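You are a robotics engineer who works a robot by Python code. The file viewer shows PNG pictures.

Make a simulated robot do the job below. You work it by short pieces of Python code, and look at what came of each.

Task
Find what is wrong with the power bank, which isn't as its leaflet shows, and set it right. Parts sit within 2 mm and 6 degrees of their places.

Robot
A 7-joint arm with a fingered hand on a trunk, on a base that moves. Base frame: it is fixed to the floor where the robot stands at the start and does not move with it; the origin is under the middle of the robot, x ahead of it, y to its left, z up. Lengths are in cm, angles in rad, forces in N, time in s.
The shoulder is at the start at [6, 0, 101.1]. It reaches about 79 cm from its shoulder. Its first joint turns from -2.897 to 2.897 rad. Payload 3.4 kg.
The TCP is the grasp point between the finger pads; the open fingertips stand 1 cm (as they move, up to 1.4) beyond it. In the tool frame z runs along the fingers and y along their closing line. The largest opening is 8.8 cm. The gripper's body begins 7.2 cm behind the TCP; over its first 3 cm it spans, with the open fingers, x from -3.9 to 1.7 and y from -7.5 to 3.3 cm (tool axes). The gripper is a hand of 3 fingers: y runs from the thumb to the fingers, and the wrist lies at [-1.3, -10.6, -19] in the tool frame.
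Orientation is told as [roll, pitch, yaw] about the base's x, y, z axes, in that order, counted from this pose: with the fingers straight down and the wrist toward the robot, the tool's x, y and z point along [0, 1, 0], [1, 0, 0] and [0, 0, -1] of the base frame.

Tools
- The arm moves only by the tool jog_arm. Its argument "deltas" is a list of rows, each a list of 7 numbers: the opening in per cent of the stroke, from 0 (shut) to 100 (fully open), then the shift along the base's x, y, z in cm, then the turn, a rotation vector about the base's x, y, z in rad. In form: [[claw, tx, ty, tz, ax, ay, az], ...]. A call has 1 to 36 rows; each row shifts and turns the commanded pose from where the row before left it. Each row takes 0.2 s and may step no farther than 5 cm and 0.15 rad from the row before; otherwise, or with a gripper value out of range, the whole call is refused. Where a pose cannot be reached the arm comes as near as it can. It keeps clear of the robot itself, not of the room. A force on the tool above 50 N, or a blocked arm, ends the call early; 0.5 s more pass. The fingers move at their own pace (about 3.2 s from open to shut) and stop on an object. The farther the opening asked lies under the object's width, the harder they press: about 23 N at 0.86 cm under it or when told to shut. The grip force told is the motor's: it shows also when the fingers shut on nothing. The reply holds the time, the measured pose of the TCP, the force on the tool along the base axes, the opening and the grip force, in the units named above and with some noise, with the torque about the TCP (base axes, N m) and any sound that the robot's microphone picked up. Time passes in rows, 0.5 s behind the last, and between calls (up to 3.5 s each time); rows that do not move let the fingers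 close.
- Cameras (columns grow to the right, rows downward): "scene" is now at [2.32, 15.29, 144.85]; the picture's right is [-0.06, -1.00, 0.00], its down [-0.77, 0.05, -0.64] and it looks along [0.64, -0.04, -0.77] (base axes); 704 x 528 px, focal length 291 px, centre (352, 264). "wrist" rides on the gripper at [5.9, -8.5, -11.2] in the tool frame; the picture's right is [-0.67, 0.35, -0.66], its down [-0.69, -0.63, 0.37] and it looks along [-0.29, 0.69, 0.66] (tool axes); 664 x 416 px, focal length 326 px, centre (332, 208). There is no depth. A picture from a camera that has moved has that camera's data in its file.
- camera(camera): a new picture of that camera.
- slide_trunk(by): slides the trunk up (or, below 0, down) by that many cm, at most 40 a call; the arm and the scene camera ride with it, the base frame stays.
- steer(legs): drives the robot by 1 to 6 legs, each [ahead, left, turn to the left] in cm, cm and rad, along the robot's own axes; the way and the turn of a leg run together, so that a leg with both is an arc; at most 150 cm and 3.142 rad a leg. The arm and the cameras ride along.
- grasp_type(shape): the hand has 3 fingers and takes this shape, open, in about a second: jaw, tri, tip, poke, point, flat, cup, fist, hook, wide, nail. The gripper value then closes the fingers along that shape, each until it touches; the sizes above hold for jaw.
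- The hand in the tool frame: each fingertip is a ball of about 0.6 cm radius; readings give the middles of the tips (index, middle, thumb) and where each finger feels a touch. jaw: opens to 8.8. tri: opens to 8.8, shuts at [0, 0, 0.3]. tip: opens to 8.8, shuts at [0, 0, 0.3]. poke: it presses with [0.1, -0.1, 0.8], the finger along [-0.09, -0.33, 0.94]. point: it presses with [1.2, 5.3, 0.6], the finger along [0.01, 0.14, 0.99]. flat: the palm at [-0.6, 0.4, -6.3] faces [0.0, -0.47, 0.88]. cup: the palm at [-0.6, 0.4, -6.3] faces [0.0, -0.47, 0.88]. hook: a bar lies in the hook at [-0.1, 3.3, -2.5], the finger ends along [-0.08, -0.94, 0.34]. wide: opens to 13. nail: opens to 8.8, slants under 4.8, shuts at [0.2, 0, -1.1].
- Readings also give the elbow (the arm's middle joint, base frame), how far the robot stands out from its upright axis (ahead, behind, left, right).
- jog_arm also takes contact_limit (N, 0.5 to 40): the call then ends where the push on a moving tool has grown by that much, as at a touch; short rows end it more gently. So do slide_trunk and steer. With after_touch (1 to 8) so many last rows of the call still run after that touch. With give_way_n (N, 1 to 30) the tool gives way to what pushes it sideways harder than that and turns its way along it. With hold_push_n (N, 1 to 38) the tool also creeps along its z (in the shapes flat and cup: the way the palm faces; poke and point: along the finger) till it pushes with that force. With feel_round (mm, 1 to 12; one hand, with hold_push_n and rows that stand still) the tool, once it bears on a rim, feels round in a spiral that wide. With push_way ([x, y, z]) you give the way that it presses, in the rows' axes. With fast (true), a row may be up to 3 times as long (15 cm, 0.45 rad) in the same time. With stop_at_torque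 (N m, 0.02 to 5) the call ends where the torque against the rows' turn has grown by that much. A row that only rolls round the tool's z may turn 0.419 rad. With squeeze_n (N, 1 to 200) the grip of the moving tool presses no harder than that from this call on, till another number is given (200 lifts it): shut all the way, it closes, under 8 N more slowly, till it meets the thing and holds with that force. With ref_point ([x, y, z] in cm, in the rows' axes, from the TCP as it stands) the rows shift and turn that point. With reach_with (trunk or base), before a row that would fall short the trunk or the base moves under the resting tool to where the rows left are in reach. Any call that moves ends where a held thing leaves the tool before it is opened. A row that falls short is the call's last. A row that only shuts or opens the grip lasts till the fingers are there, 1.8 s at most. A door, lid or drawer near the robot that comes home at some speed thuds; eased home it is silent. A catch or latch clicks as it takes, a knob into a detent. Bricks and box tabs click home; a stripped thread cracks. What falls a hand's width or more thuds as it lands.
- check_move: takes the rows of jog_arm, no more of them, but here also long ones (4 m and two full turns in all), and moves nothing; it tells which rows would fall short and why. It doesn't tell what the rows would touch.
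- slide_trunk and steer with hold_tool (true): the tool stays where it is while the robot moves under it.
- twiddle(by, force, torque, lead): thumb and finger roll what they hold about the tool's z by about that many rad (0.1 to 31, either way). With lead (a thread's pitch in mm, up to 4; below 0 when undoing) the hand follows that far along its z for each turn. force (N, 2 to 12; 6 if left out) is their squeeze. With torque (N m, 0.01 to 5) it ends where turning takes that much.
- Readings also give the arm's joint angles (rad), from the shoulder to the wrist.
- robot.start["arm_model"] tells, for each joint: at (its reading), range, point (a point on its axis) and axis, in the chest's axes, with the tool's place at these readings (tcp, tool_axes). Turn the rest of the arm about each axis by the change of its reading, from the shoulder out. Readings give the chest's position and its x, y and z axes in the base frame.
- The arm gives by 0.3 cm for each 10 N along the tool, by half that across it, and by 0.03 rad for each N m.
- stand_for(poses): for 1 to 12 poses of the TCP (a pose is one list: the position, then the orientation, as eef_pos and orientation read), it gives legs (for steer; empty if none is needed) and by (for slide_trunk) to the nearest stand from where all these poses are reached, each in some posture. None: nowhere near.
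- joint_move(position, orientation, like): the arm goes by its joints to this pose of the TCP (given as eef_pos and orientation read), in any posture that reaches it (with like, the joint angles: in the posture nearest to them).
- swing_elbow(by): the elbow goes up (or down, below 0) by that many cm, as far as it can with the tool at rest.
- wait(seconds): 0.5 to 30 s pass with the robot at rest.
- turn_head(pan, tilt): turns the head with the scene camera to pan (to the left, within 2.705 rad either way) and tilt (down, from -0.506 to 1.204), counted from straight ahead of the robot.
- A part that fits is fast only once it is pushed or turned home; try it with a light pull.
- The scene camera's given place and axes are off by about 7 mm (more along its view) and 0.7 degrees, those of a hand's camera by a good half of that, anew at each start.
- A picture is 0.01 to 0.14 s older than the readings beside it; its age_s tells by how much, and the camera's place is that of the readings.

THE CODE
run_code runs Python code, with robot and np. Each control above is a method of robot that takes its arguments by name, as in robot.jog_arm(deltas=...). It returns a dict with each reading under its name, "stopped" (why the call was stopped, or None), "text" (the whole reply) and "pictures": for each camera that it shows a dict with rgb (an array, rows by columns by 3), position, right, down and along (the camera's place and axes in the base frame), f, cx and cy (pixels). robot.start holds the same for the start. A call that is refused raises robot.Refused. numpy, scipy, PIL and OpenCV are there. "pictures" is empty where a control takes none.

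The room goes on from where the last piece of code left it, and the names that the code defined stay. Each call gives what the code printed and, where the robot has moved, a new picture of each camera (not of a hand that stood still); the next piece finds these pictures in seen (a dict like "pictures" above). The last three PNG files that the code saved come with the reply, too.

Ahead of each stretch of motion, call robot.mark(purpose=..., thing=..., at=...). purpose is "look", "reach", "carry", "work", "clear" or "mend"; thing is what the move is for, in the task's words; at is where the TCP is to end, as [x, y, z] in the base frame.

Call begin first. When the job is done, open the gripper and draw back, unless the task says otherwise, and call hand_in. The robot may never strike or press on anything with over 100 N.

Request:
begin()

```text
The code runs in /workdir/runs/start0.
clock: 0.0
eef_pos: [45.99, -20.57, 116.97]
orientation: [-0.001, 0.0, 0.0]
ft_force: [0.0, -0.1, 0.5]
ft_torque: [-0.03, 0.0, -0.02]
opening: 8.73
finger_force: 0.0
shape: jaw
fingertips: [[0.48, 4.88, 0.25], [-0.86, 5.04, 0.36], [0.07, -4.95, 0.14]]
joint angles: [0.675, 0.136, 0.038, 1.234, 0.382, 1.251, -0.661]
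elbow: [11.55, -4.38, 126.42]
trunk travel left (down, up): [-48.4, 10.6]
robot x, y, heading: [-0.08, -0.15, -0.001]
stands out: [52.3, 24.5, 23.7, 26.9]
chest position: [-0.12, 0.01, 101.12]
chest axes: [[1.0, 0.0, 0.0004], [0.0, 1.0, -0.0002], [-0.0004, 0.0002, 1.0]]
head pan, tilt: [-0.063, 0.874]
at 0 s; pictures: scene, wrist
```

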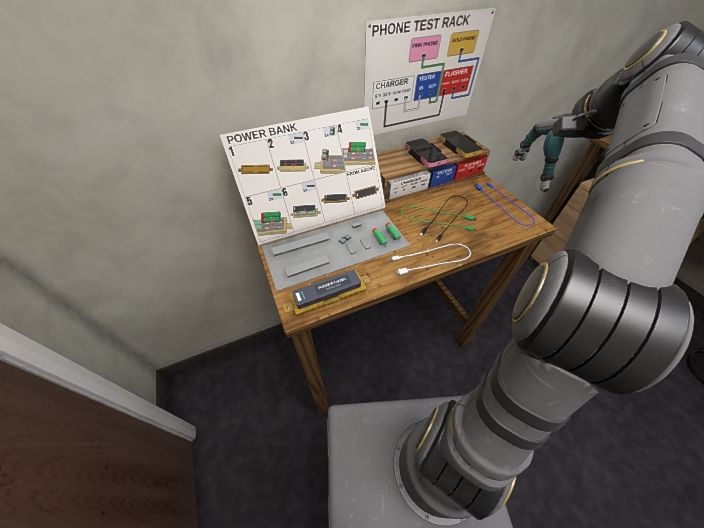

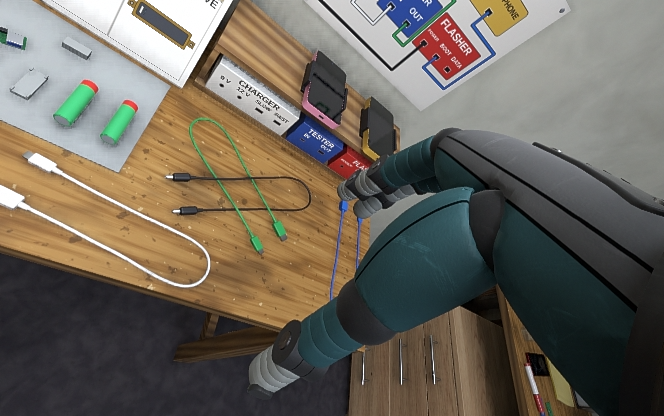

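```python
from PIL import Image
import cv2, json
print(robot.start.keys())
print(robot.start['arm_model'])
P=robot.start['pictures']
for k,p in P.items():
    print(k,{a:b for a,b in p.items() if a!='rgb'})
def crop(p,box,s,name):
    im=Image.fromarray(p['rgb'] if isinstance(p,dict) else p).crop(box)
    im=im.resize((int(im.width*s),int(im.height*s)),Image.LANCZOS); im.save(name)
crop(P['scene'],(210,95,410,255),6,'a.png')
crop(P['scene'],(255,200,435,330),7,'b.png')
```

```text
dict_keys(['stopped', 'text', 'clock', 'eef_pos', 'orientation', 'ft_force', 'ft_torque', 'opening', 'finger_force', 'shape', 'fingertips', 'joint angles', 'elbow', 'trunk travel left (down, up)', 'robot x, y, heading', 'stands out', 'chest position', 'chest axes', 'head pan, tilt', 'pictures', 'arm_model'])
{'at': [0.67457, 0.13631, 0.03787, 1.2336, 0.38205, 1.25123, -0.66218], 'range': [[-2.86234, 2.86234], [-1.46608, 2.05949], [-2.56563, 2.56563], [0.03491, 2.56563], [-2.86234, 2.86234], [-2.00713, 2.00713], [-3.00197, 3.00197]], 'point': [[6.04, -0.02, -15.32], [6.04, -0.02, 0.03], [6.87, -0.69, 7.77], [11.54, -4.25, 25.36], [18.81, -9.66, 30.7], [35.43, -21.99, 34.91], [39.64, -21.99, 29.32]], 'axis': [[-0.0004, 0.0002, -1.0], [0.6246, 0.7809, -0.0001], [0.1065, -0.085, 0.9907], [0.5949, 0.8038, 0.0051], [0.787, -0.5838, 0.1993], [0.4912, 0.7886, 0.37], [0.6016, 0.0001, -0.7988]], 'slides': [False, False, False, False, False, False, False], 'tcp': [46.02, -20.72, 15.93], 'tool_axes': [[0.0001, 1.0, 0.0001], [1.0, -0.0001, -0.0003], [-0.0003, 0.0001, -1.0]]}
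scene {'position': array([  2.32,  15.29, 144.85]), 'right': array([-6.35e-02, -9.98e-01,  2.00e-04]), 'down': array([-0.7655,  0.0486, -0.6416]), 'along': array([ 0.6403, -0.0409, -0.7671]), 'f': 291.0, 'cx': 352.0, 'cy': 264.0, 'age_s': 0.099}
wrist {'position': array([ 37.5 , -14.71, 128.18]), 'right': array([ 0.3481, -0.6692,  0.6564]), 'down': array([-0.6293, -0.6859, -0.3655]), 'along': array([ 0.6949, -0.2859, -0.6599]), 'f': 326.0, 'cx': 332.0, 'cy': 208.0, 'age_s': 0.1}
at 0 s; pictures: a.png, b.png
```

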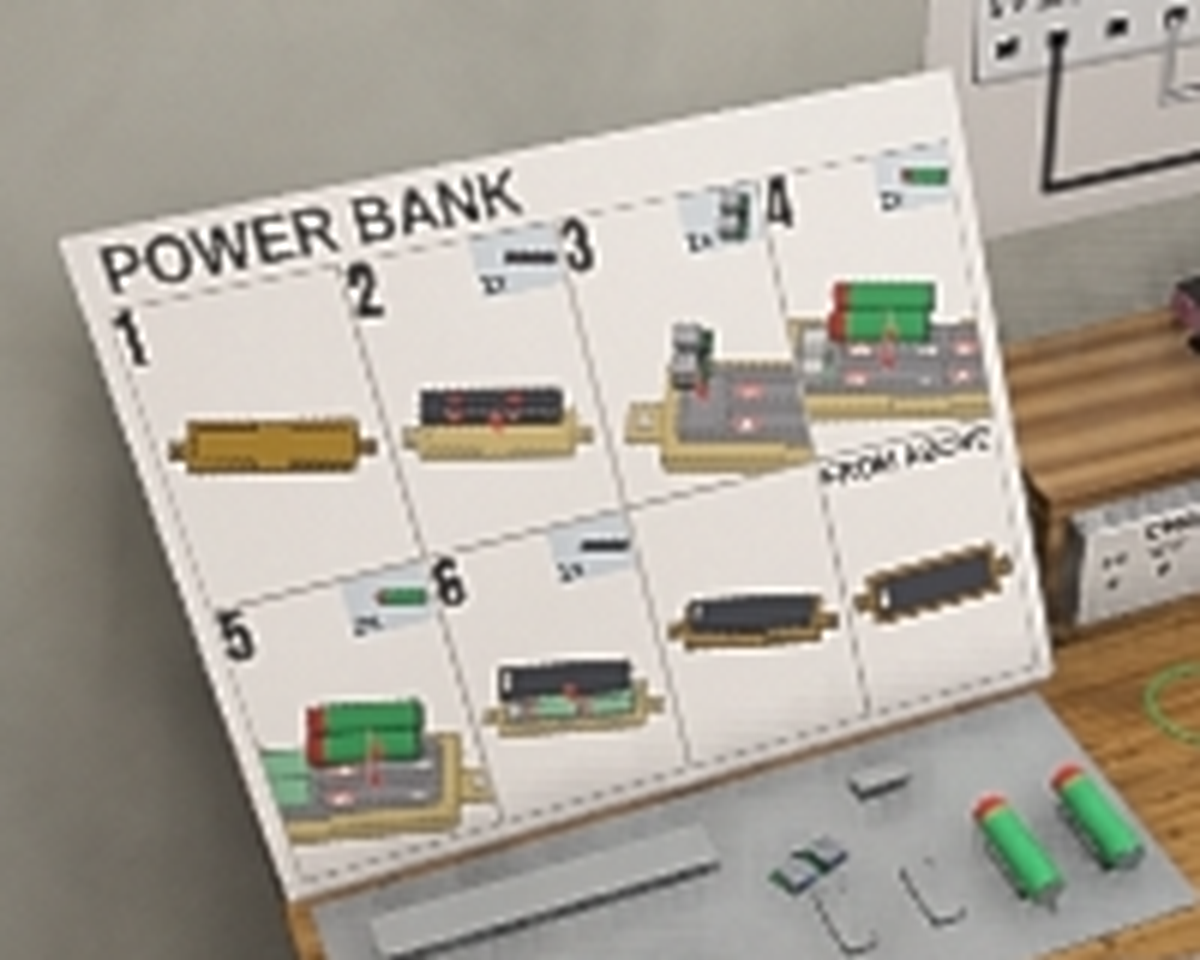

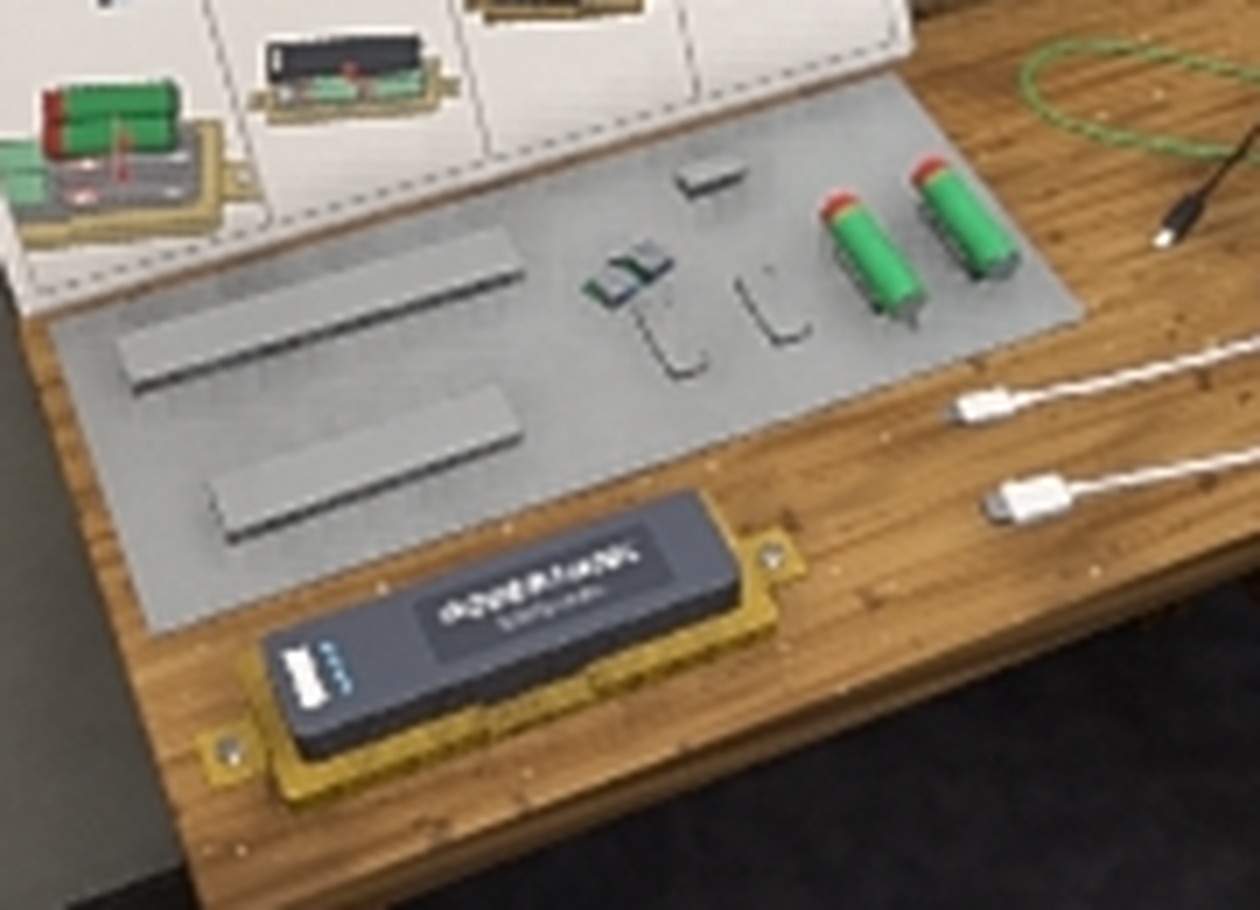

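```python
def snap(cam,n=6):
    ps=[robot.camera(camera=cam)['pictures'][cam] for i in range(n)]
    p=dict(ps[-1]); p['rgb']=np.mean([q['rgb'].astype(float) for q in ps],0).round().astype(np.uint8)
    for k in ['position','right','down','along']:
        p[k]=np.mean([q[k] for q in ps],0)
    return p
S0=snap('scene'); W0=snap('wrist')
def ray(p,u,v):
    d=p['along']+p['right']*(u-p['cx'])/p['f']+p['down']*(v-p['cy'])/p['f']
    return np.array(p['position'],float), d/np.linalg.norm(d)
def onz(p,u,v,z):
    o,d=ray(p,u,v); return o+d*(z-o[2])/d[2]
def proj(p,X):
    d=np.array(X,float)-p['position']; z=d@p['along']
    return np.stack([p['cx']+p['f']*(d@p['right'])/z, p['cy']+p['f']*(d@p['down'])/z],-1)
def tri(*obs):
    A=np.zeros((3,3));b=np.zeros(3);R=[ray(*o) for o in obs]
    for o,d in R:
        M=np.eye(3)-np.outer(d,d);A+=M;b+=M@o
    X=np.linalg.solve(A,b)
    return X.round(2),[round(float(np.linalg.norm(np.cross(X-o,d))),2) for o,d in R]
crop(W0,(0,0,300,260),4,'a.png')
crop(S0,(340,180,500,290),7.5,'b.png')
print(robot.camera(camera='scene')['text'])
```

```text
taken
at 0 s; pictures: a.png, b.png
```

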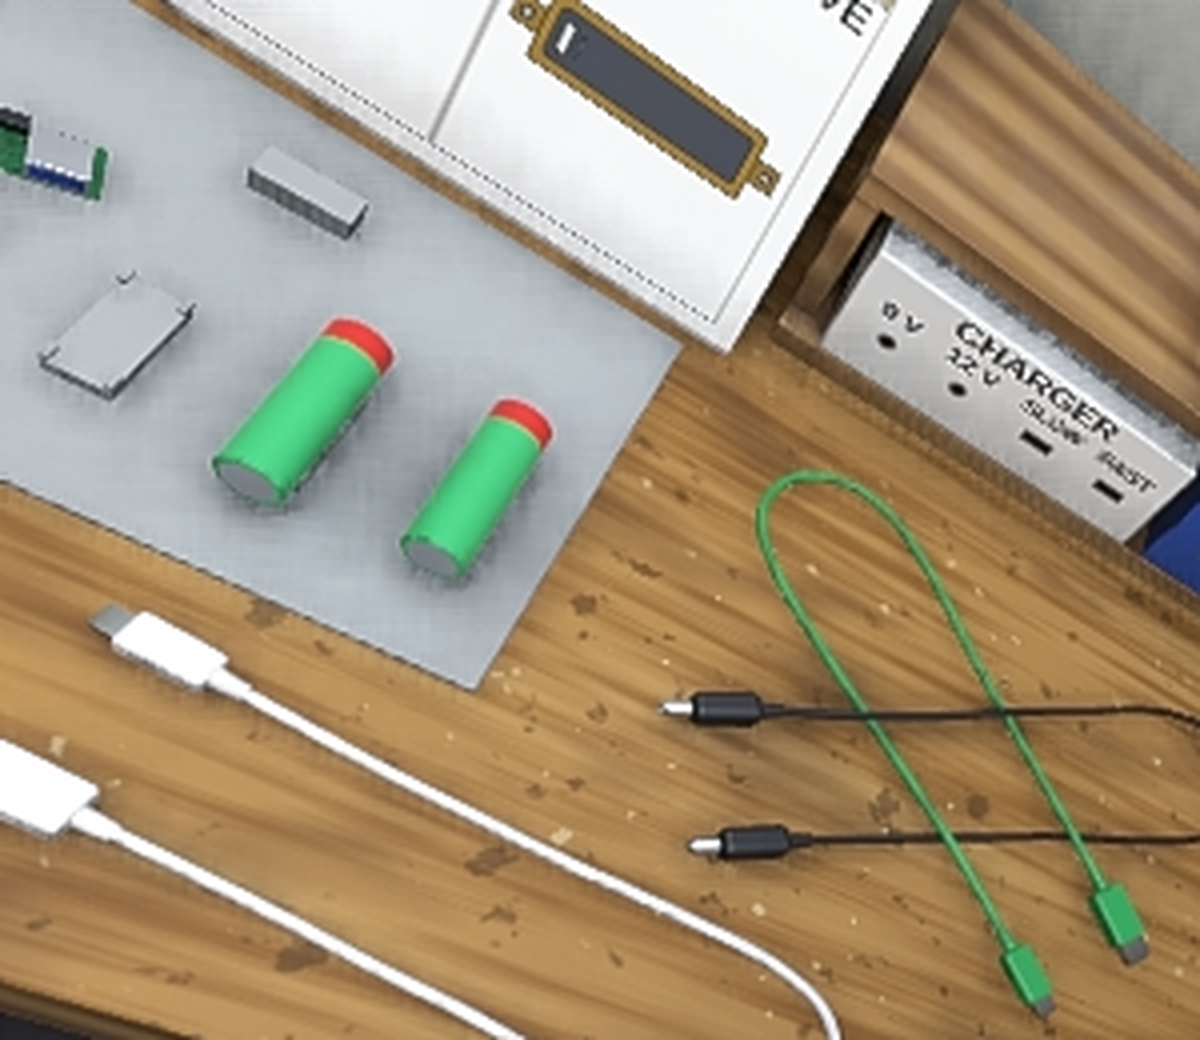

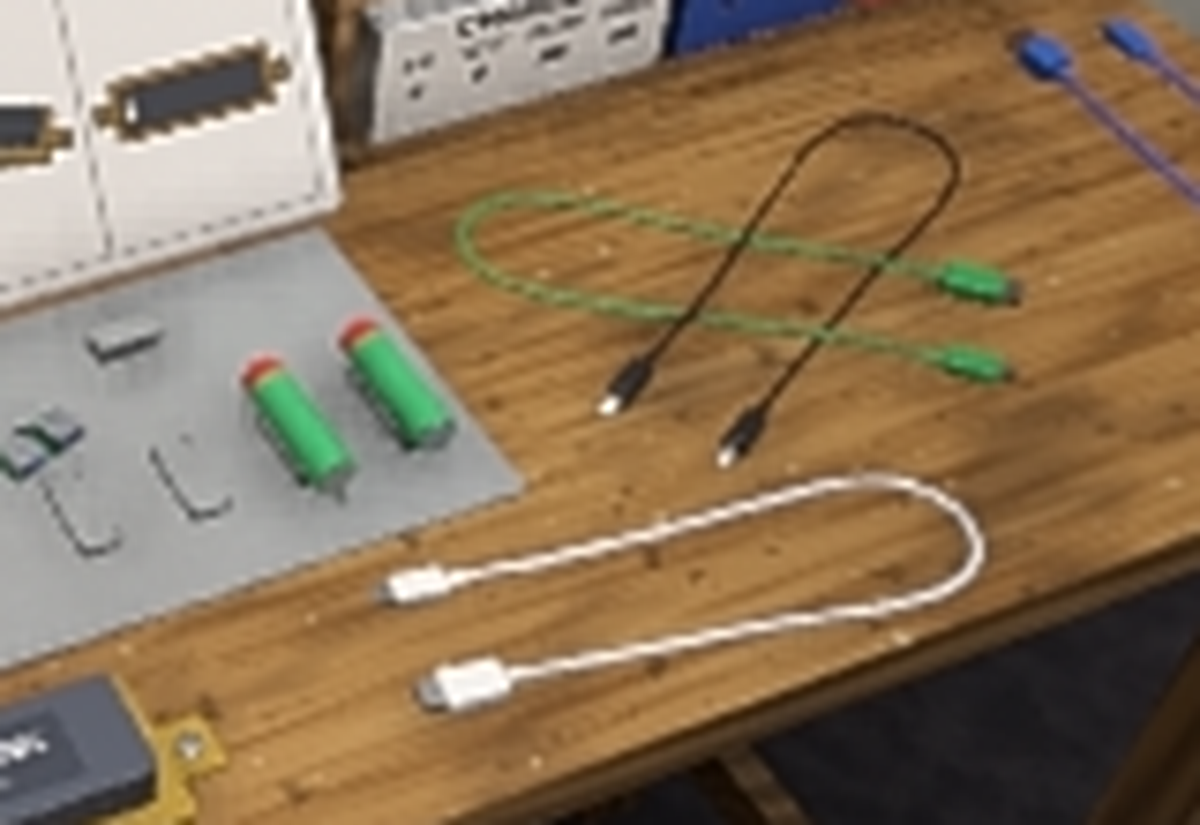

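```python
def s_(x,y): return (S0,340+x/7.5,180+y/7.5)
def w_(x,y): return (W0,x/4,y/4)
for a,b in [((524,487),(474,690)),((320,228),(683,345)),((607,407),(670,708)),((726,458),(697,846)),((417,92),(886,341)),((623,34),(1108,490))]:
    print(tri(s_(*a),w_(*b)))
def ortho(p,z,xr,yr,s,name=None,grid=5):
    xs=np.arange(xr[1],xr[0],-1/s); ys=np.arange(yr[1],yr[0],-1/s)
    X,Y=np.meshgrid(xs,ys,indexing='ij')
    uv=proj(p,np.stack([X,Y,np.full_like(X,z)],-1)).astype(np.float32)-0.5
    im=cv2.remap(p['rgb'],uv[...,0],uv[...,1],cv2.INTER_CUBIC)
    if grid:
        for x in np.arange(np.ceil(xr[0]/grid)*grid,xr[1],grid):
            r=int((xr[1]-x)*s); cv2.line(im,(0,r),(im.shape[1],r),(0,255,255),1); cv2.putText(im,'%g'%x,(2,r-2),0,.5,(255,0,255),1)
        for y in np.arange(np.ceil(yr[0]/grid)*grid,yr[1],grid):
            c=int((yr[1]-y)*s); cv2.line(im,(c,0),(c,im.shape[0]),(0,255,255),1); cv2.putText(im,'%g'%y,(c+2,14),0,.5,(255,0,255),1)
    if name: Image.fromarray(im).save(name)
    return im
```

```text
(array([60.12, -5.18, 83.35]), [0.26, 0.26])
(array([76.51,  0.75, 83.54]), [0.69, 0.69])
(array([64.4 , -9.39, 83.29]), [0.29, 0.29])
(array([ 61.06, -13.43,  83.36]), [0.19, 0.19])
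(array([81.63, -3.99, 86.82]), [0.75, 0.75])
(array([ 86.65, -14.48,  85.86]), [0.74, 0.74])
at 0 s; pictures: none, as the robot has not moved
```

```python
ortho(S0,83.3,(35,85),(-15,45),20,'a.png')
def b_(x,y): return (S0,255+x/7,200+y/7)
for n,(x,y),z in [('screwL',(232,750),83.7),('screwR',(772,556),83.7),('lid FL',(262,635),86.5),('lid FR',(700,487),86.5),('lid NR',(742,572),86.5),('lid NL',(303,740),86.5)]:
    print(n,onz(*b_(x,y),z).round(2))
# leaflet rectified
src=np.float32([[210+60/6,95+240/6],[210+947/6,95+70/6],[210+1052/6,95+680/6],[210+288/6,95+898/6]])-0.5
H=cv2.getPerspectiveTransform(src,np.float32([[0,0],[1400,0],[1400,1000],[0,1000]]))
Image.fromarray(cv2.warpPerspective(S0['rgb'],H,(1400,1000),flags=cv2.INTER_LANCZOS4)).save('b.png')
```

```text
screwL [40.67 28.43 83.7 ]
screwR [47.88  8.89 83.7 ]
lid FL [43.5  27.15 86.5 ]
lid FR [49.11 11.53 86.5 ]
lid NR [45.15 10.31 86.5 ]
lid NL [39.15 25.5  86.5 ]
at 0 s; pictures: a.png, b.png
```

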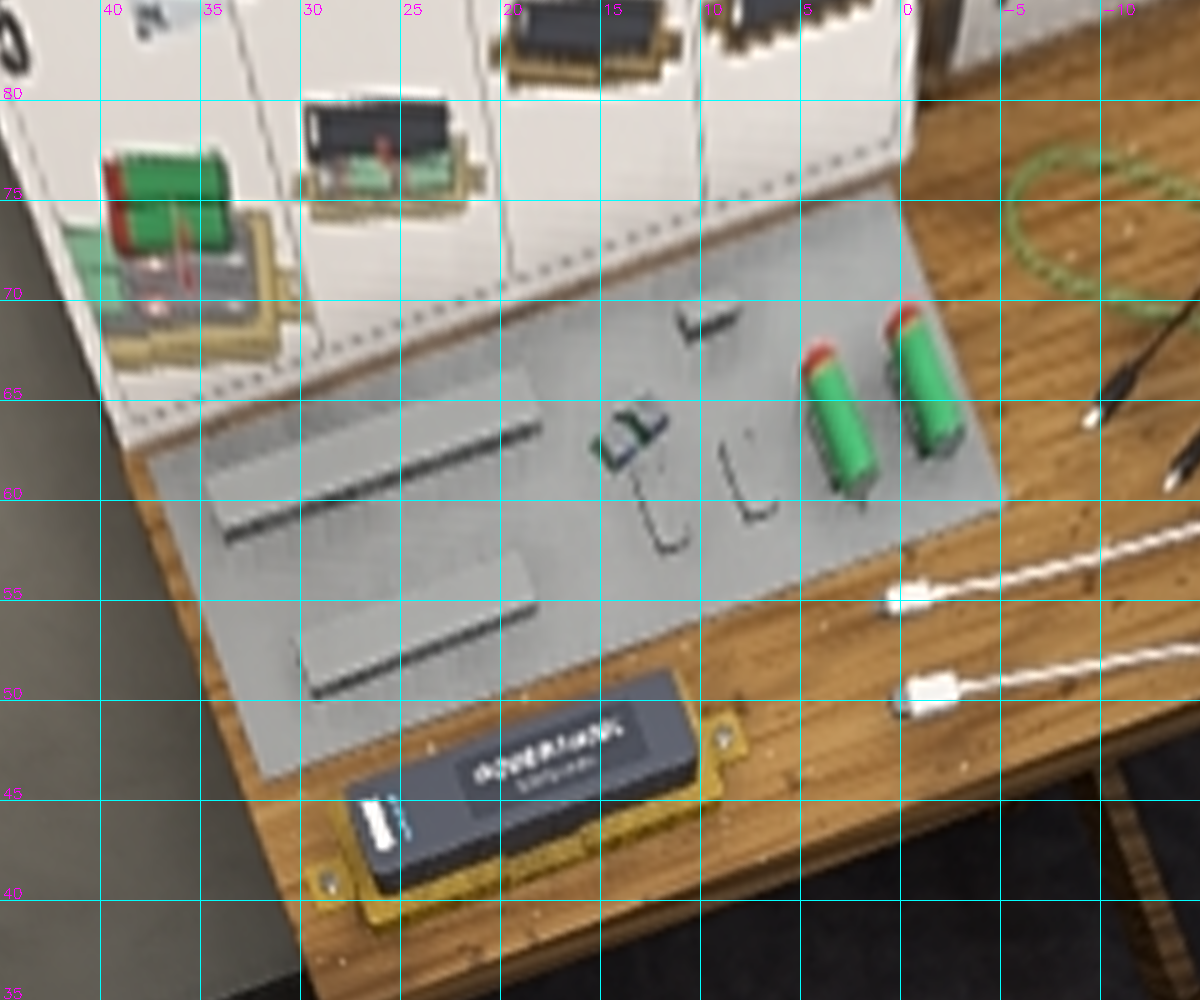

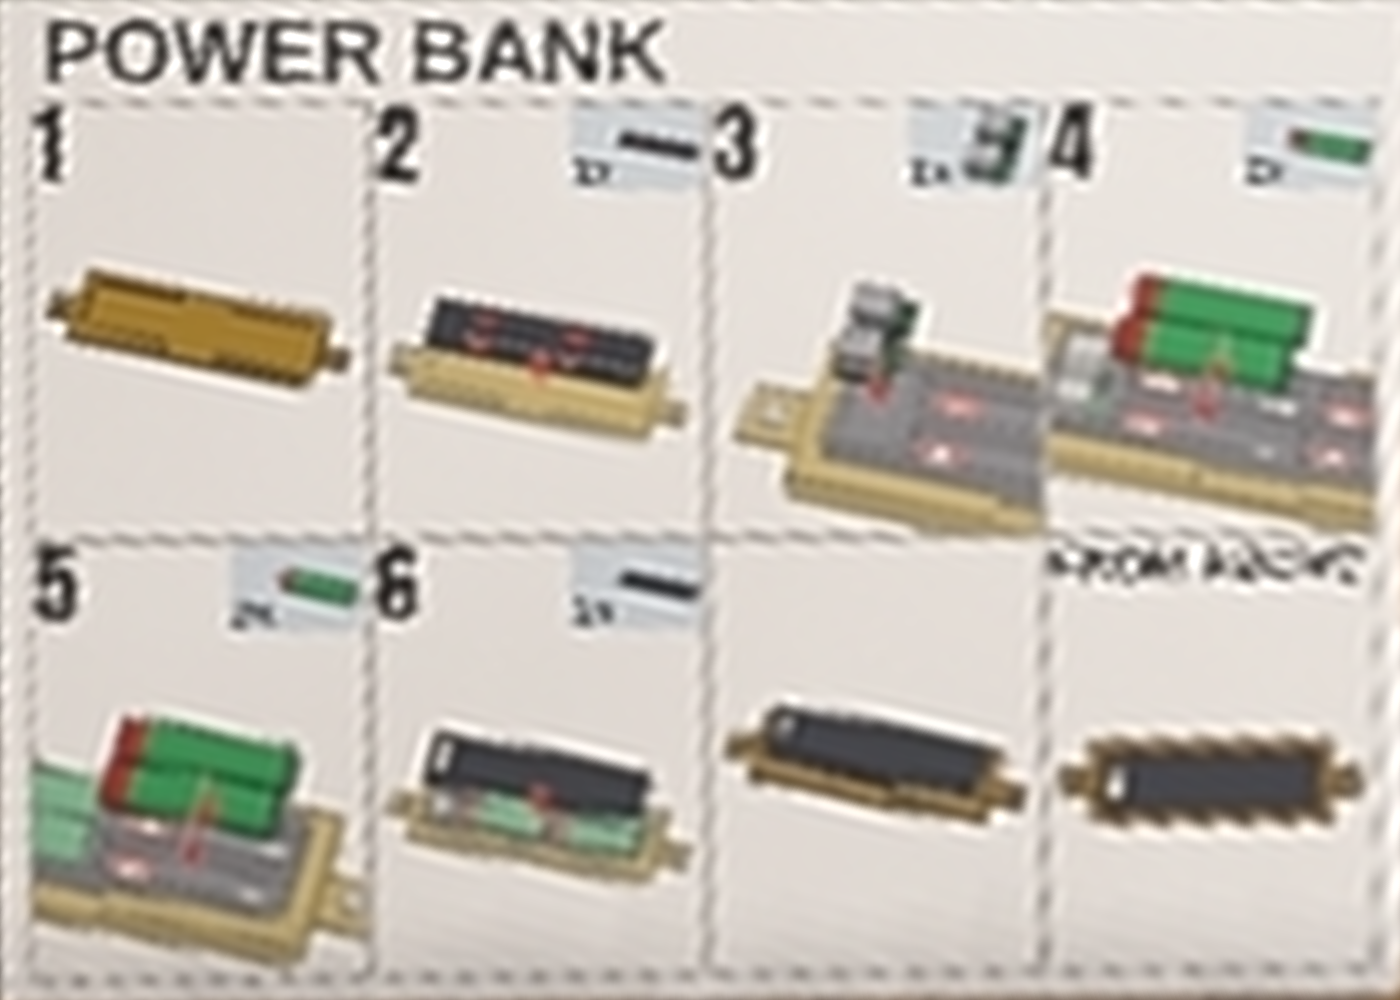

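```python
from scipy.spatial.transform import Rotation as Rot
last=robot.start
def Rof(o): return Rot.from_euler('xyz',o)
def show(r):
    global last; last=r
    print({k:r.get(k) for k in ['stopped','clock','eef_pos','orientation','ft_force','ft_torque','opening','finger_force','fingertips']})
    for l in r['text'].split('\n'):
        if any(w in l for w in ['touch','sound','click','thud','heard','short','mean']): print('  ',l)
    return r
def path(wps,claw0,step=3.5,rstep=0.11,p0=None,o0=None):
    # wps: list of (pos, ori, claw)
    p=np.array(last['eef_pos'] if p0 is None else p0,float); R=Rof(last['orientation'] if o0 is None else o0); c=claw0; rows=[]
    for w in wps:
        q,o,c1=w[:3]; st=w[3] if len(w)>3 else step
        q=np.array(q,float); R1=Rof(o); rv=(R1*R.inv()).as_rotvec()
        n=int(max(1,np.ceil(np.linalg.norm(q-p)/st),np.ceil(np.linalg.norm(rv)/rstep)))
        for i in range(n): rows.append([float(c+(c1-c)*(i+1)/n),*((q-p)/n),*(rv/n)])
        p,R,c=q,R1,c1
    return [[float(x) for x in r] for r in rows]
YAW=0.353
rows=path([((44.3,18.6,98),(0,0,YAW),85)],100)
print(robot.check_move(deltas=rows+[[85,0,0,-12,0,0,0]])['text'])
robot.mark(purpose='reach',thing='power bank lid',at=[44.3,18.6,86])
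r=show(robot.jog_arm(deltas=rows)); print(r['text'])
W1=snap('wrist'); S1=snap('scene')
crop(W1,(0,0,664,416),2,'a.png')
```

```text
every row is in reach
fingertips at the last pose, as now bent (base frame): [[48.7, 20.6, 85.8], [49.3, 19.3, 85.7], [39.6, 16.7, 85.9]]
{'stopped': None, 'clock': 4.1, 'eef_pos': [44.09, 18.37, 97.84], 'orientation': [0.001, -0.002, 0.357], 'ft_force': [0.7, 0.1, -0.1], 'ft_torque': [0.0, 0.0, -0.01], 'opening': 7.37, 'finger_force': 0.1, 'fingertips': [[0.52, 4.32, 0.3], [-0.93, 4.45, 0.3], [0.0, -4.37, 0.28]]}
clock: 4.1
eef_pos: [44.09, 18.37, 97.84]
orientation: [0.001, -0.002, 0.357]
ft_force: [0.7, 0.1, -0.1]
ft_torque: [0.0, 0.0, -0.01]
opening: 7.37
finger_force: 0.1
shape: jaw
fingertips: [[0.52, 4.32, 0.3], [-0.93, 4.45, 0.3], [0.0, -4.37, 0.28]]
joint angles: [0.304, -0.061, 0.721, 2.061, -0.003, 0.48, 0.077]
elbow: [7.54, 1.84, 127.18]
joints allow a turn about the tool's z of: [0.0, 0.0]
trunk travel left (down, up): [-48.4, 10.6]
robot x, y, heading: [-0.08, -0.15, -0.001]
stands out: [50.6, 24.5, 23.7, 23.6]
chest position: [-0.13, 0.11, 100.97]
chest axes: [[1.0, 0.0, 0.0005], [0.0, 1.0, -0.0008], [-0.0005, 0.0008, 1.0]]
head pan, tilt: [-0.063, 0.874]
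at 4 s; pictures: scene, wrist, a.png
```

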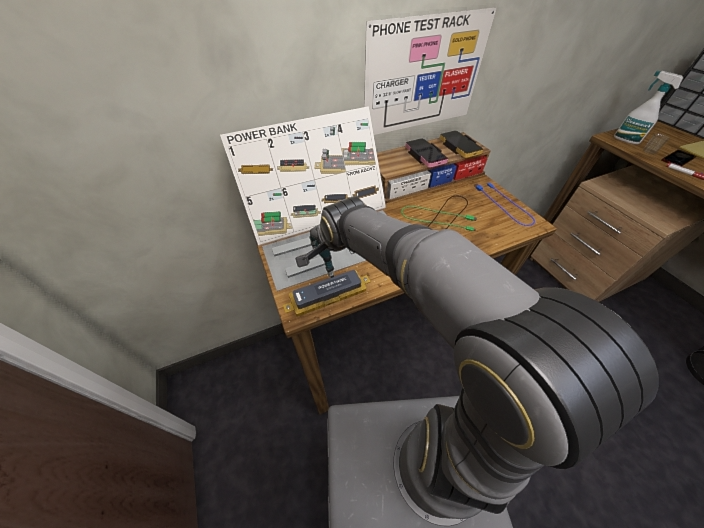

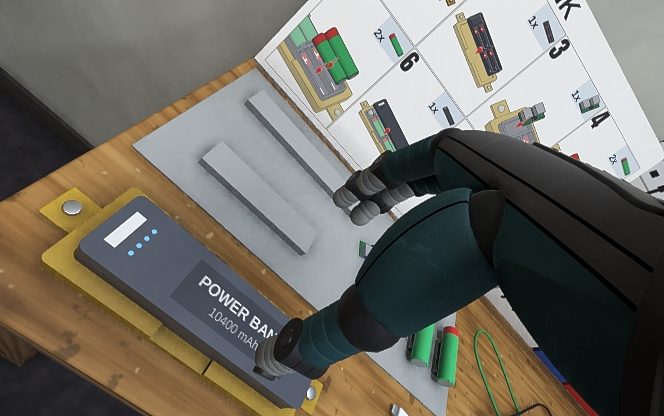

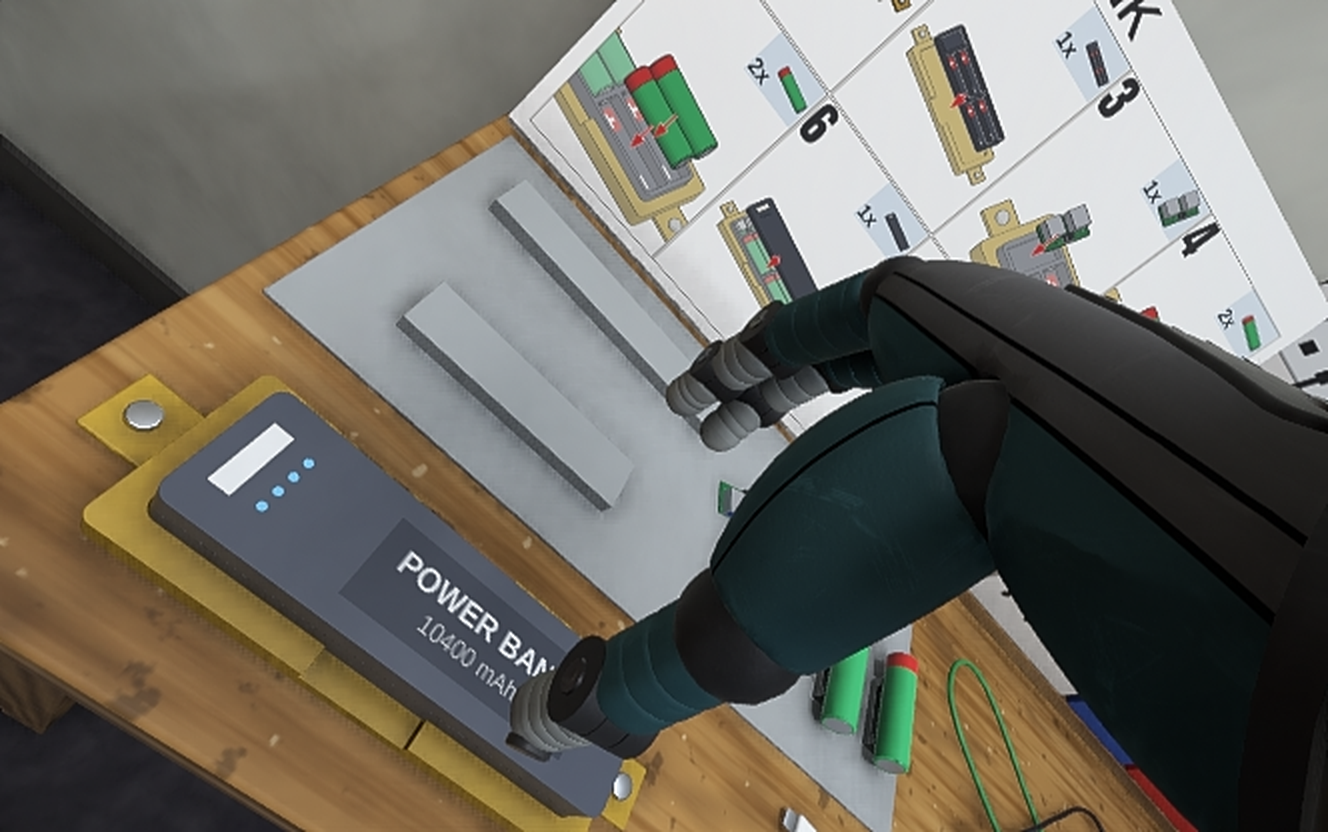

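```python
crop(W1,(20,170,220,330),6,'a.png')
crop(W1,(140,260,340,416),6,'b.png')
im=Image.fromarray(W1['rgb']).crop((250,0,664,200)).resize((414*4,800),Image.LANCZOS).rotate(55,expand=True,resample=Image.BICUBIC); im.save('c.png')
print({a:b for a,b in W1.items() if a!='rgb'})
```

```text
{'position': array([ 34.16,  21.  , 109.21]), 'right': array([ 0.5605, -0.5062,  0.6554]), 'down': array([-0.3504, -0.8621, -0.3662]), 'along': array([ 0.7504, -0.0244, -0.6605]), 'f': 326.0, 'cx': 332.0, 'cy': 208.0, 'age_s': 0.112}
at 4 s; pictures: a.png, b.png, c.png
```

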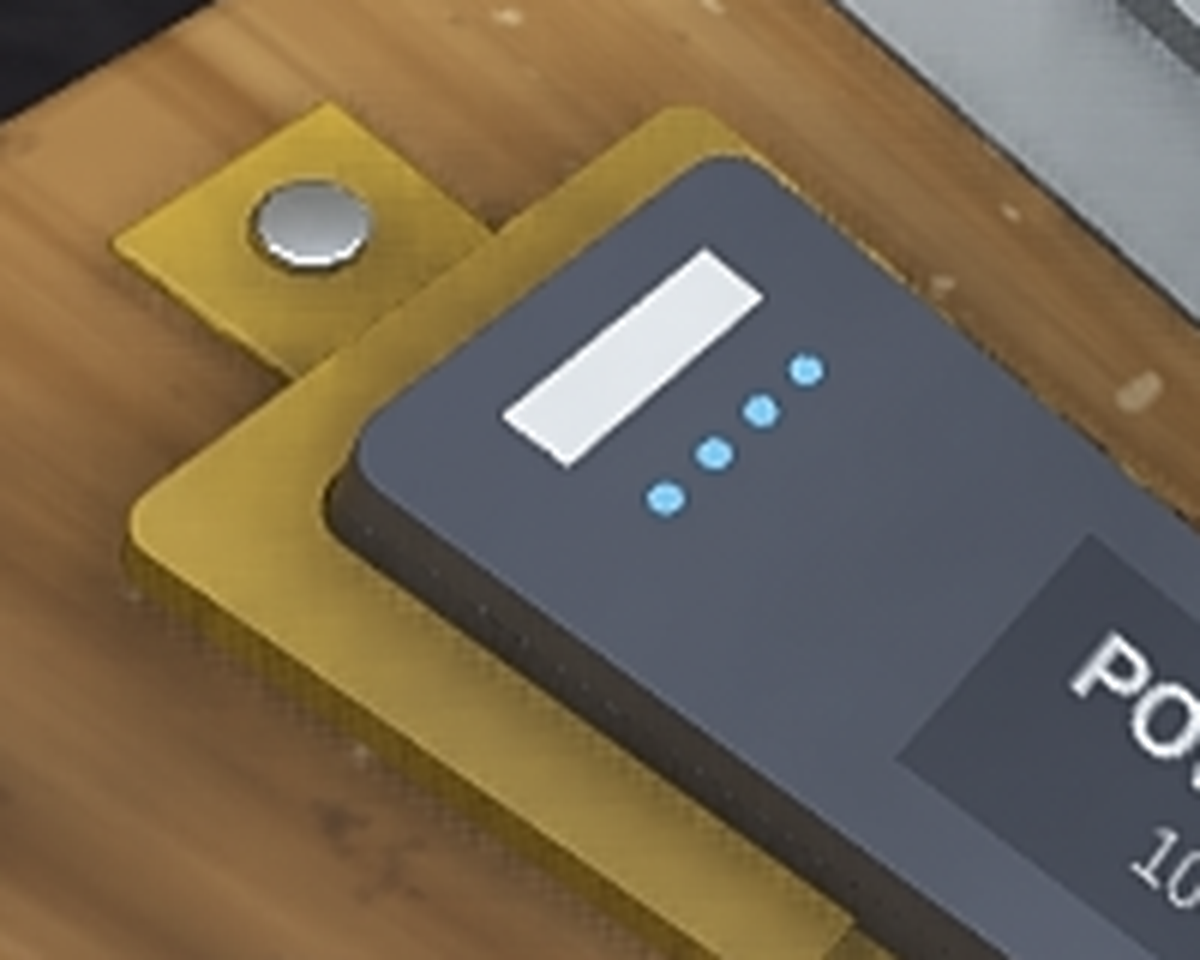

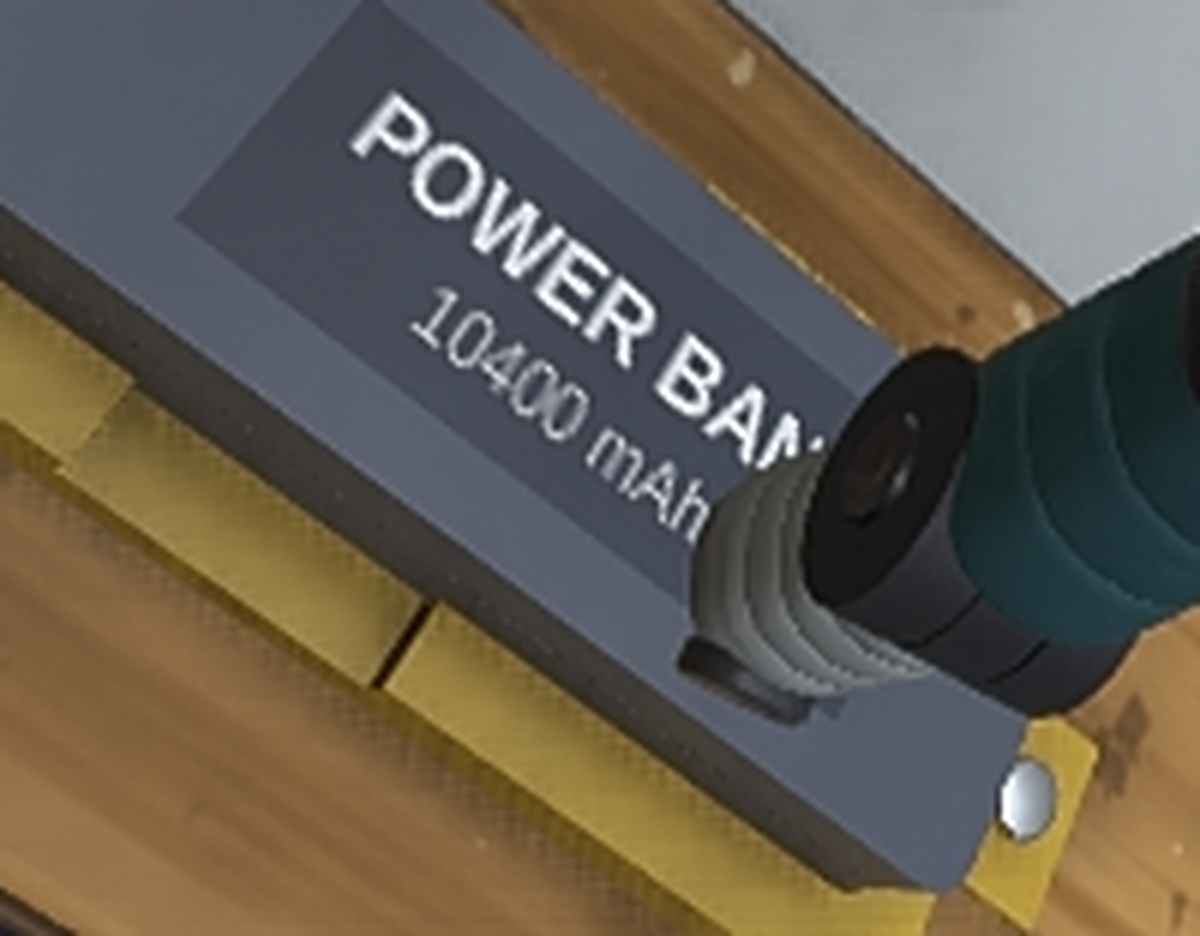

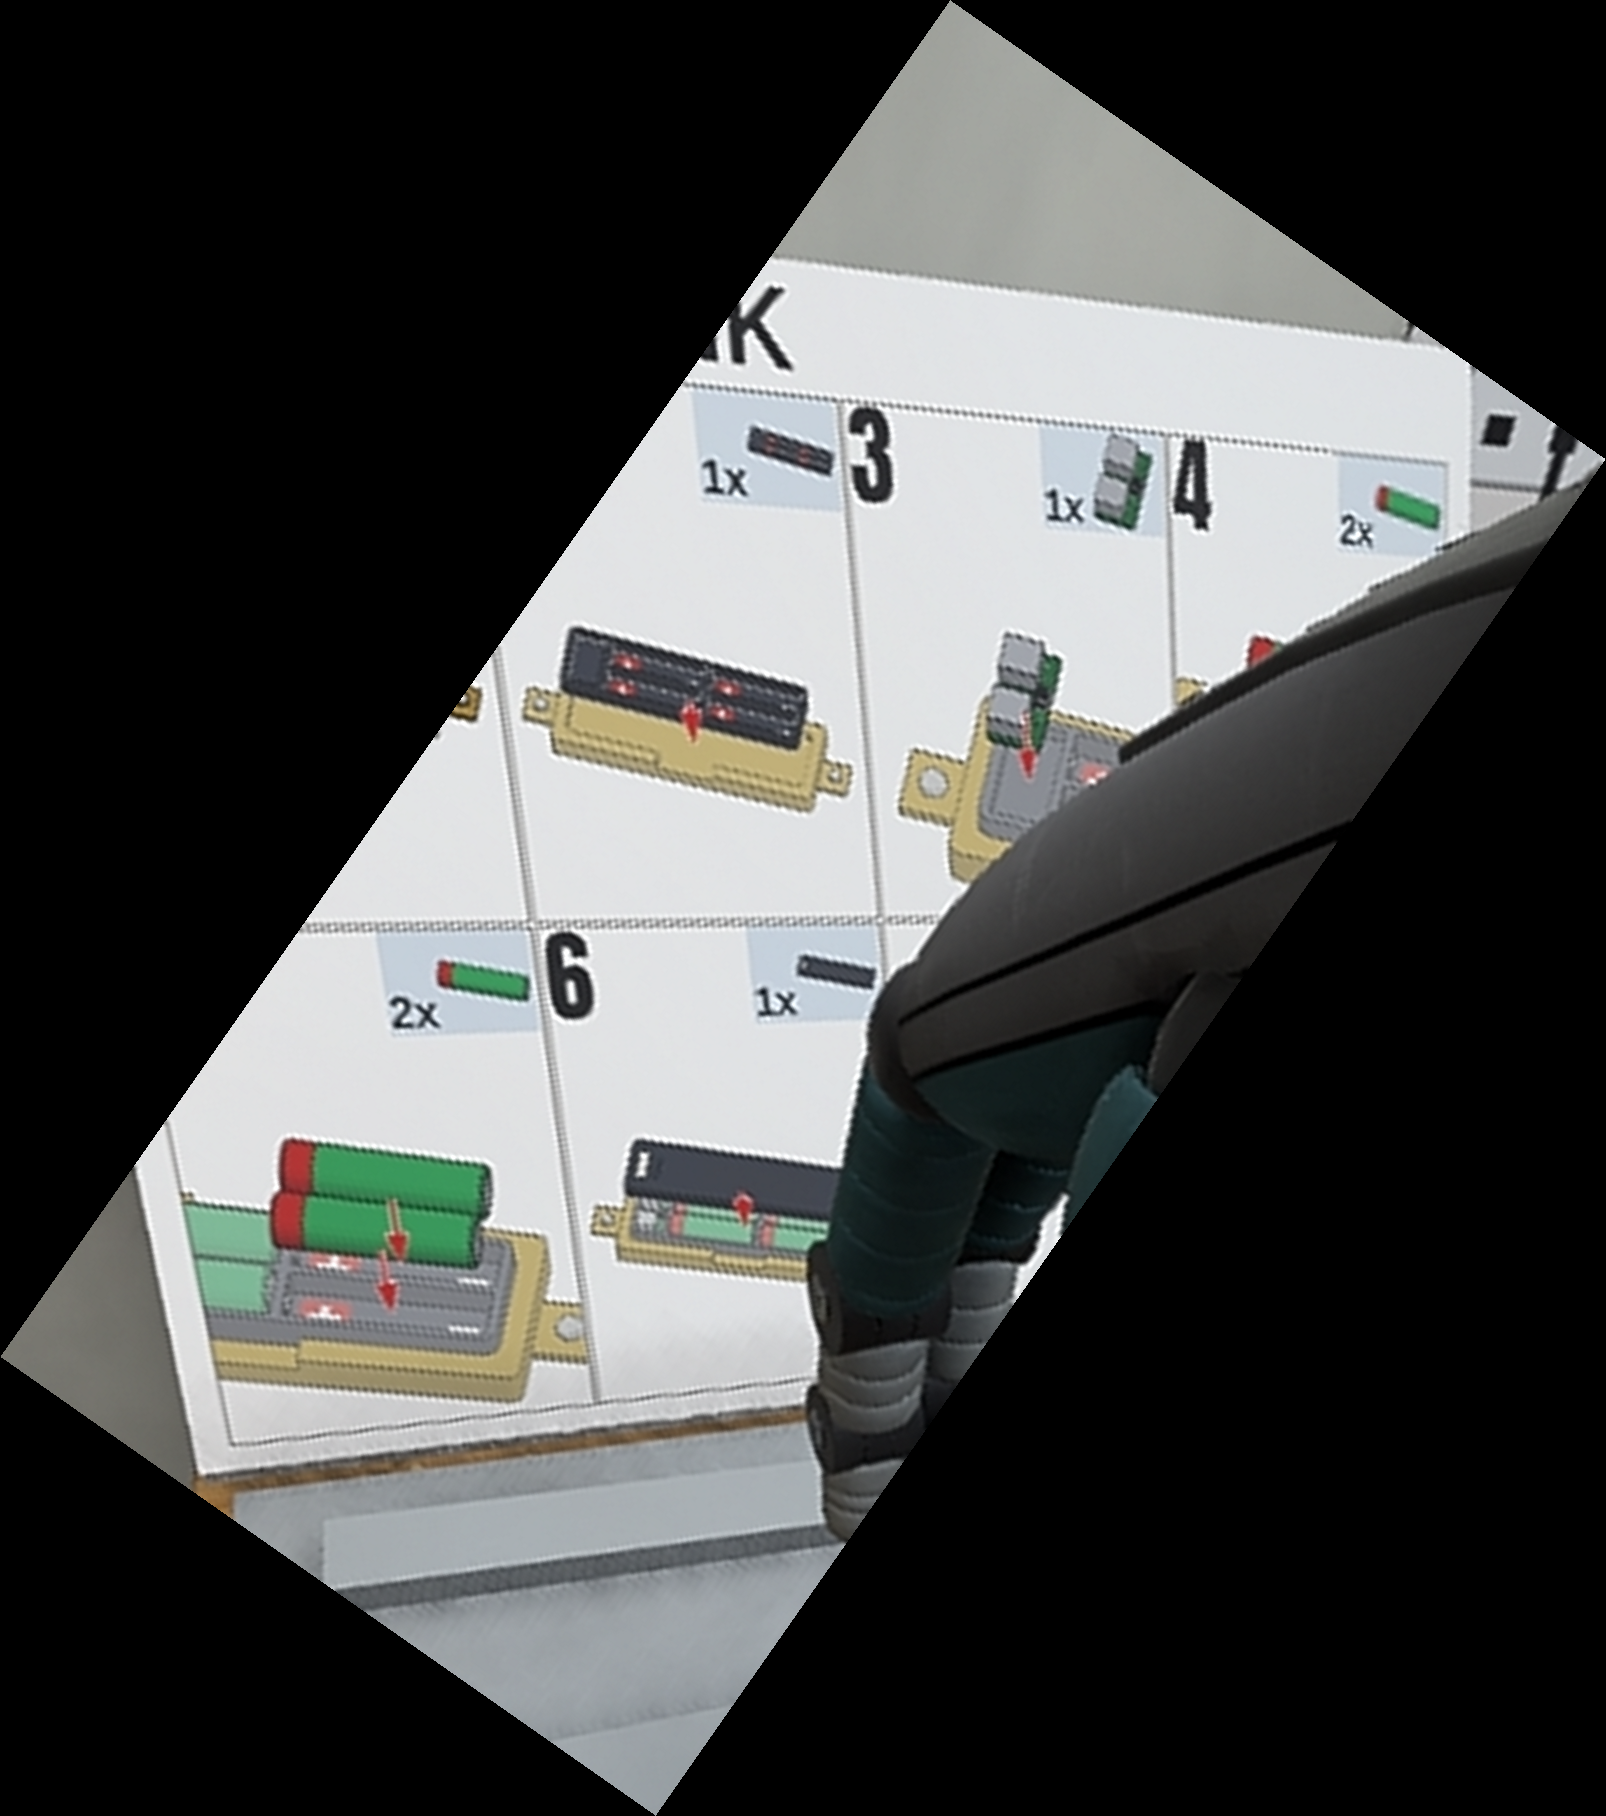

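```python
def a1(x,y): return (W1,20+x/6,170+y/6)
def b1(x,y): return (W1,140+x/6,260+y/6)
def f1(x,y): return (W1,x/2,y/2)
for n,o in [('screwL',[a1(311,222),b_(232,750)]),('screwR',[b1(1028,798),b_(772,556)]),('white',[a1(635,357),b_(304,677)]),('matNL',[f1(264,291),b_(152,636)]),('matFL',[f1(511,136),b_(47,322)]),
  ('rest1 NRtop',[f1(612,505),b_(523,428)]),('rest1 NLtop',[f1(404,316),b_(232,533)]),('rest2 NLtop',[f1(497,200),b_(134,383)]),('rest1 FL',[f1(446,281),b_(207,483)])]:
    print(n,tri(*o))
ortho(W1,86.0,(36,66),(4,40),30,'a.png',grid=2)
ortho(W1,83.3,(36,66),(-8,40),25,'b.png',grid=5)
```

```text
screwL (array([40.41, 28.64, 84.4 ]), [0.37, 0.37])
screwR (array([46.9 ,  8.92, 85.8 ]), [0.5, 0.5])
white (array([41.94, 25.83, 86.16]), [0.17, 0.17])
matNL (array([45.68, 31.91, 84.31]), [0.46, 0.46])
matFL (array([58.04, 35.87, 88.21]), [0.52, 0.52])
rest1 NRtop (array([53.07, 18.  , 86.48]), [0.52, 0.52])
rest1 NLtop (array([49.81, 29.23, 85.04]), [0.56, 0.56])
rest2 NLtop (array([53.41, 31.81, 89.66]), [0.55, 0.55])
rest1 FL (array([51.19, 29.81, 86.62]), [0.66, 0.66])
at 4 s; pictures: a.png, b.png
```

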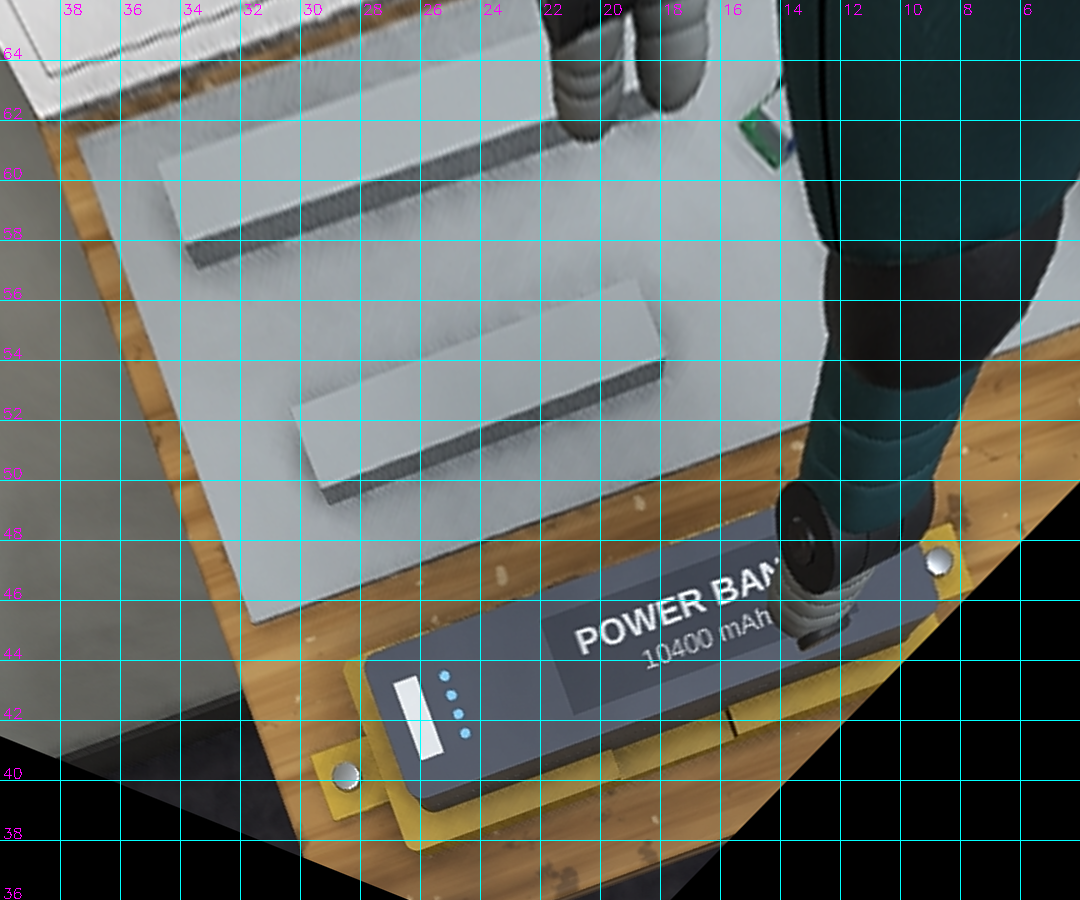

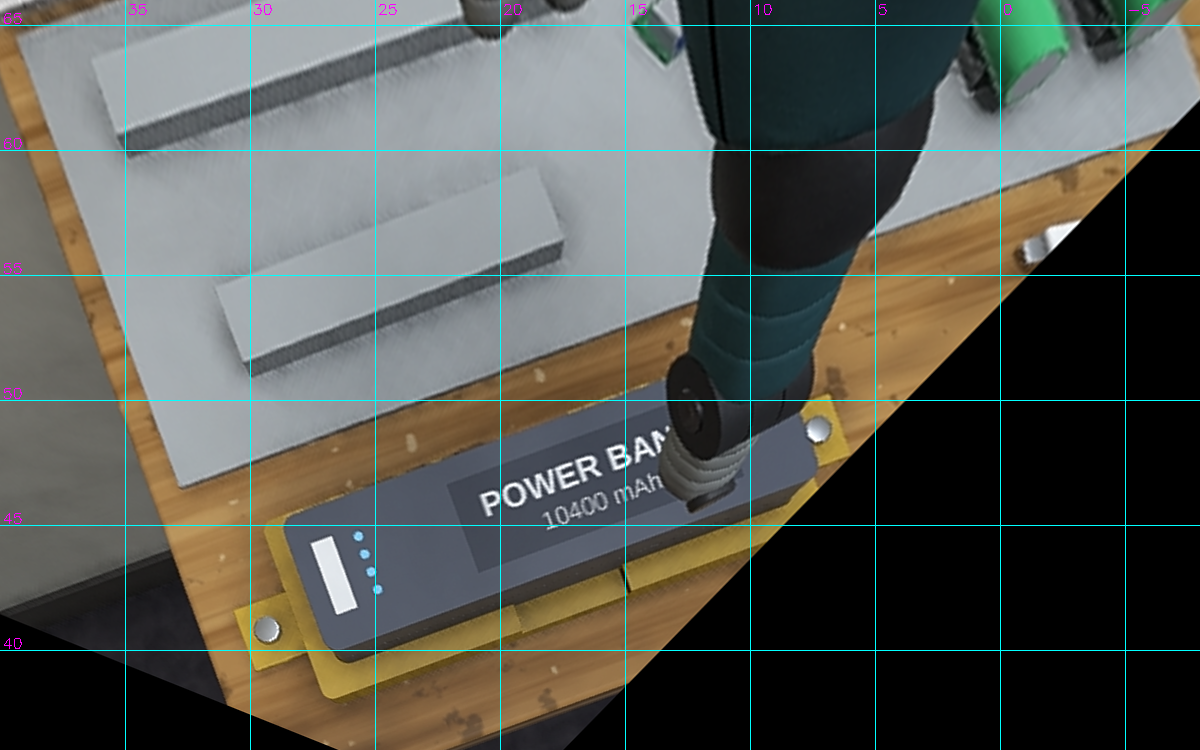

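```python
r=show(robot.jog_arm(deltas=path([((44.3,18.5,90.5),(0,0,YAW),78)],85,step=2)))
W2=snap('wrist'); S2=snap('scene')
crop(W2,(0,0,664,416),2,'a.png')
print({a:b for a,b in W2.items() if a!='rgb'})
```

```text
{'stopped': None, 'clock': 6.2, 'eef_pos': [44.54, 18.5, 90.64], 'orientation': [-0.001, 0.001, 0.348], 'ft_force': [0.2, -0.8, -0.6], 'ft_torque': [-0.01, 0.02, 0.01], 'opening': 6.77, 'finger_force': 0.0, 'fingertips': [[0.49, 3.96, 0.32], [-0.94, 4.13, 0.3], [-0.03, -4.06, 0.29]]}
{'position': array([ 34.63,  21.3 , 101.82]), 'right': array([ 0.5561, -0.5118,  0.655 ]), 'down': array([-0.3588, -0.8585, -0.3662]), 'along': array([ 0.7498, -0.0314, -0.661 ]), 'f': 326.0, 'cx': 332.0, 'cy': 208.0, 'age_s': 0.101}
at 6 s; pictures: scene, wrist, a.png
```

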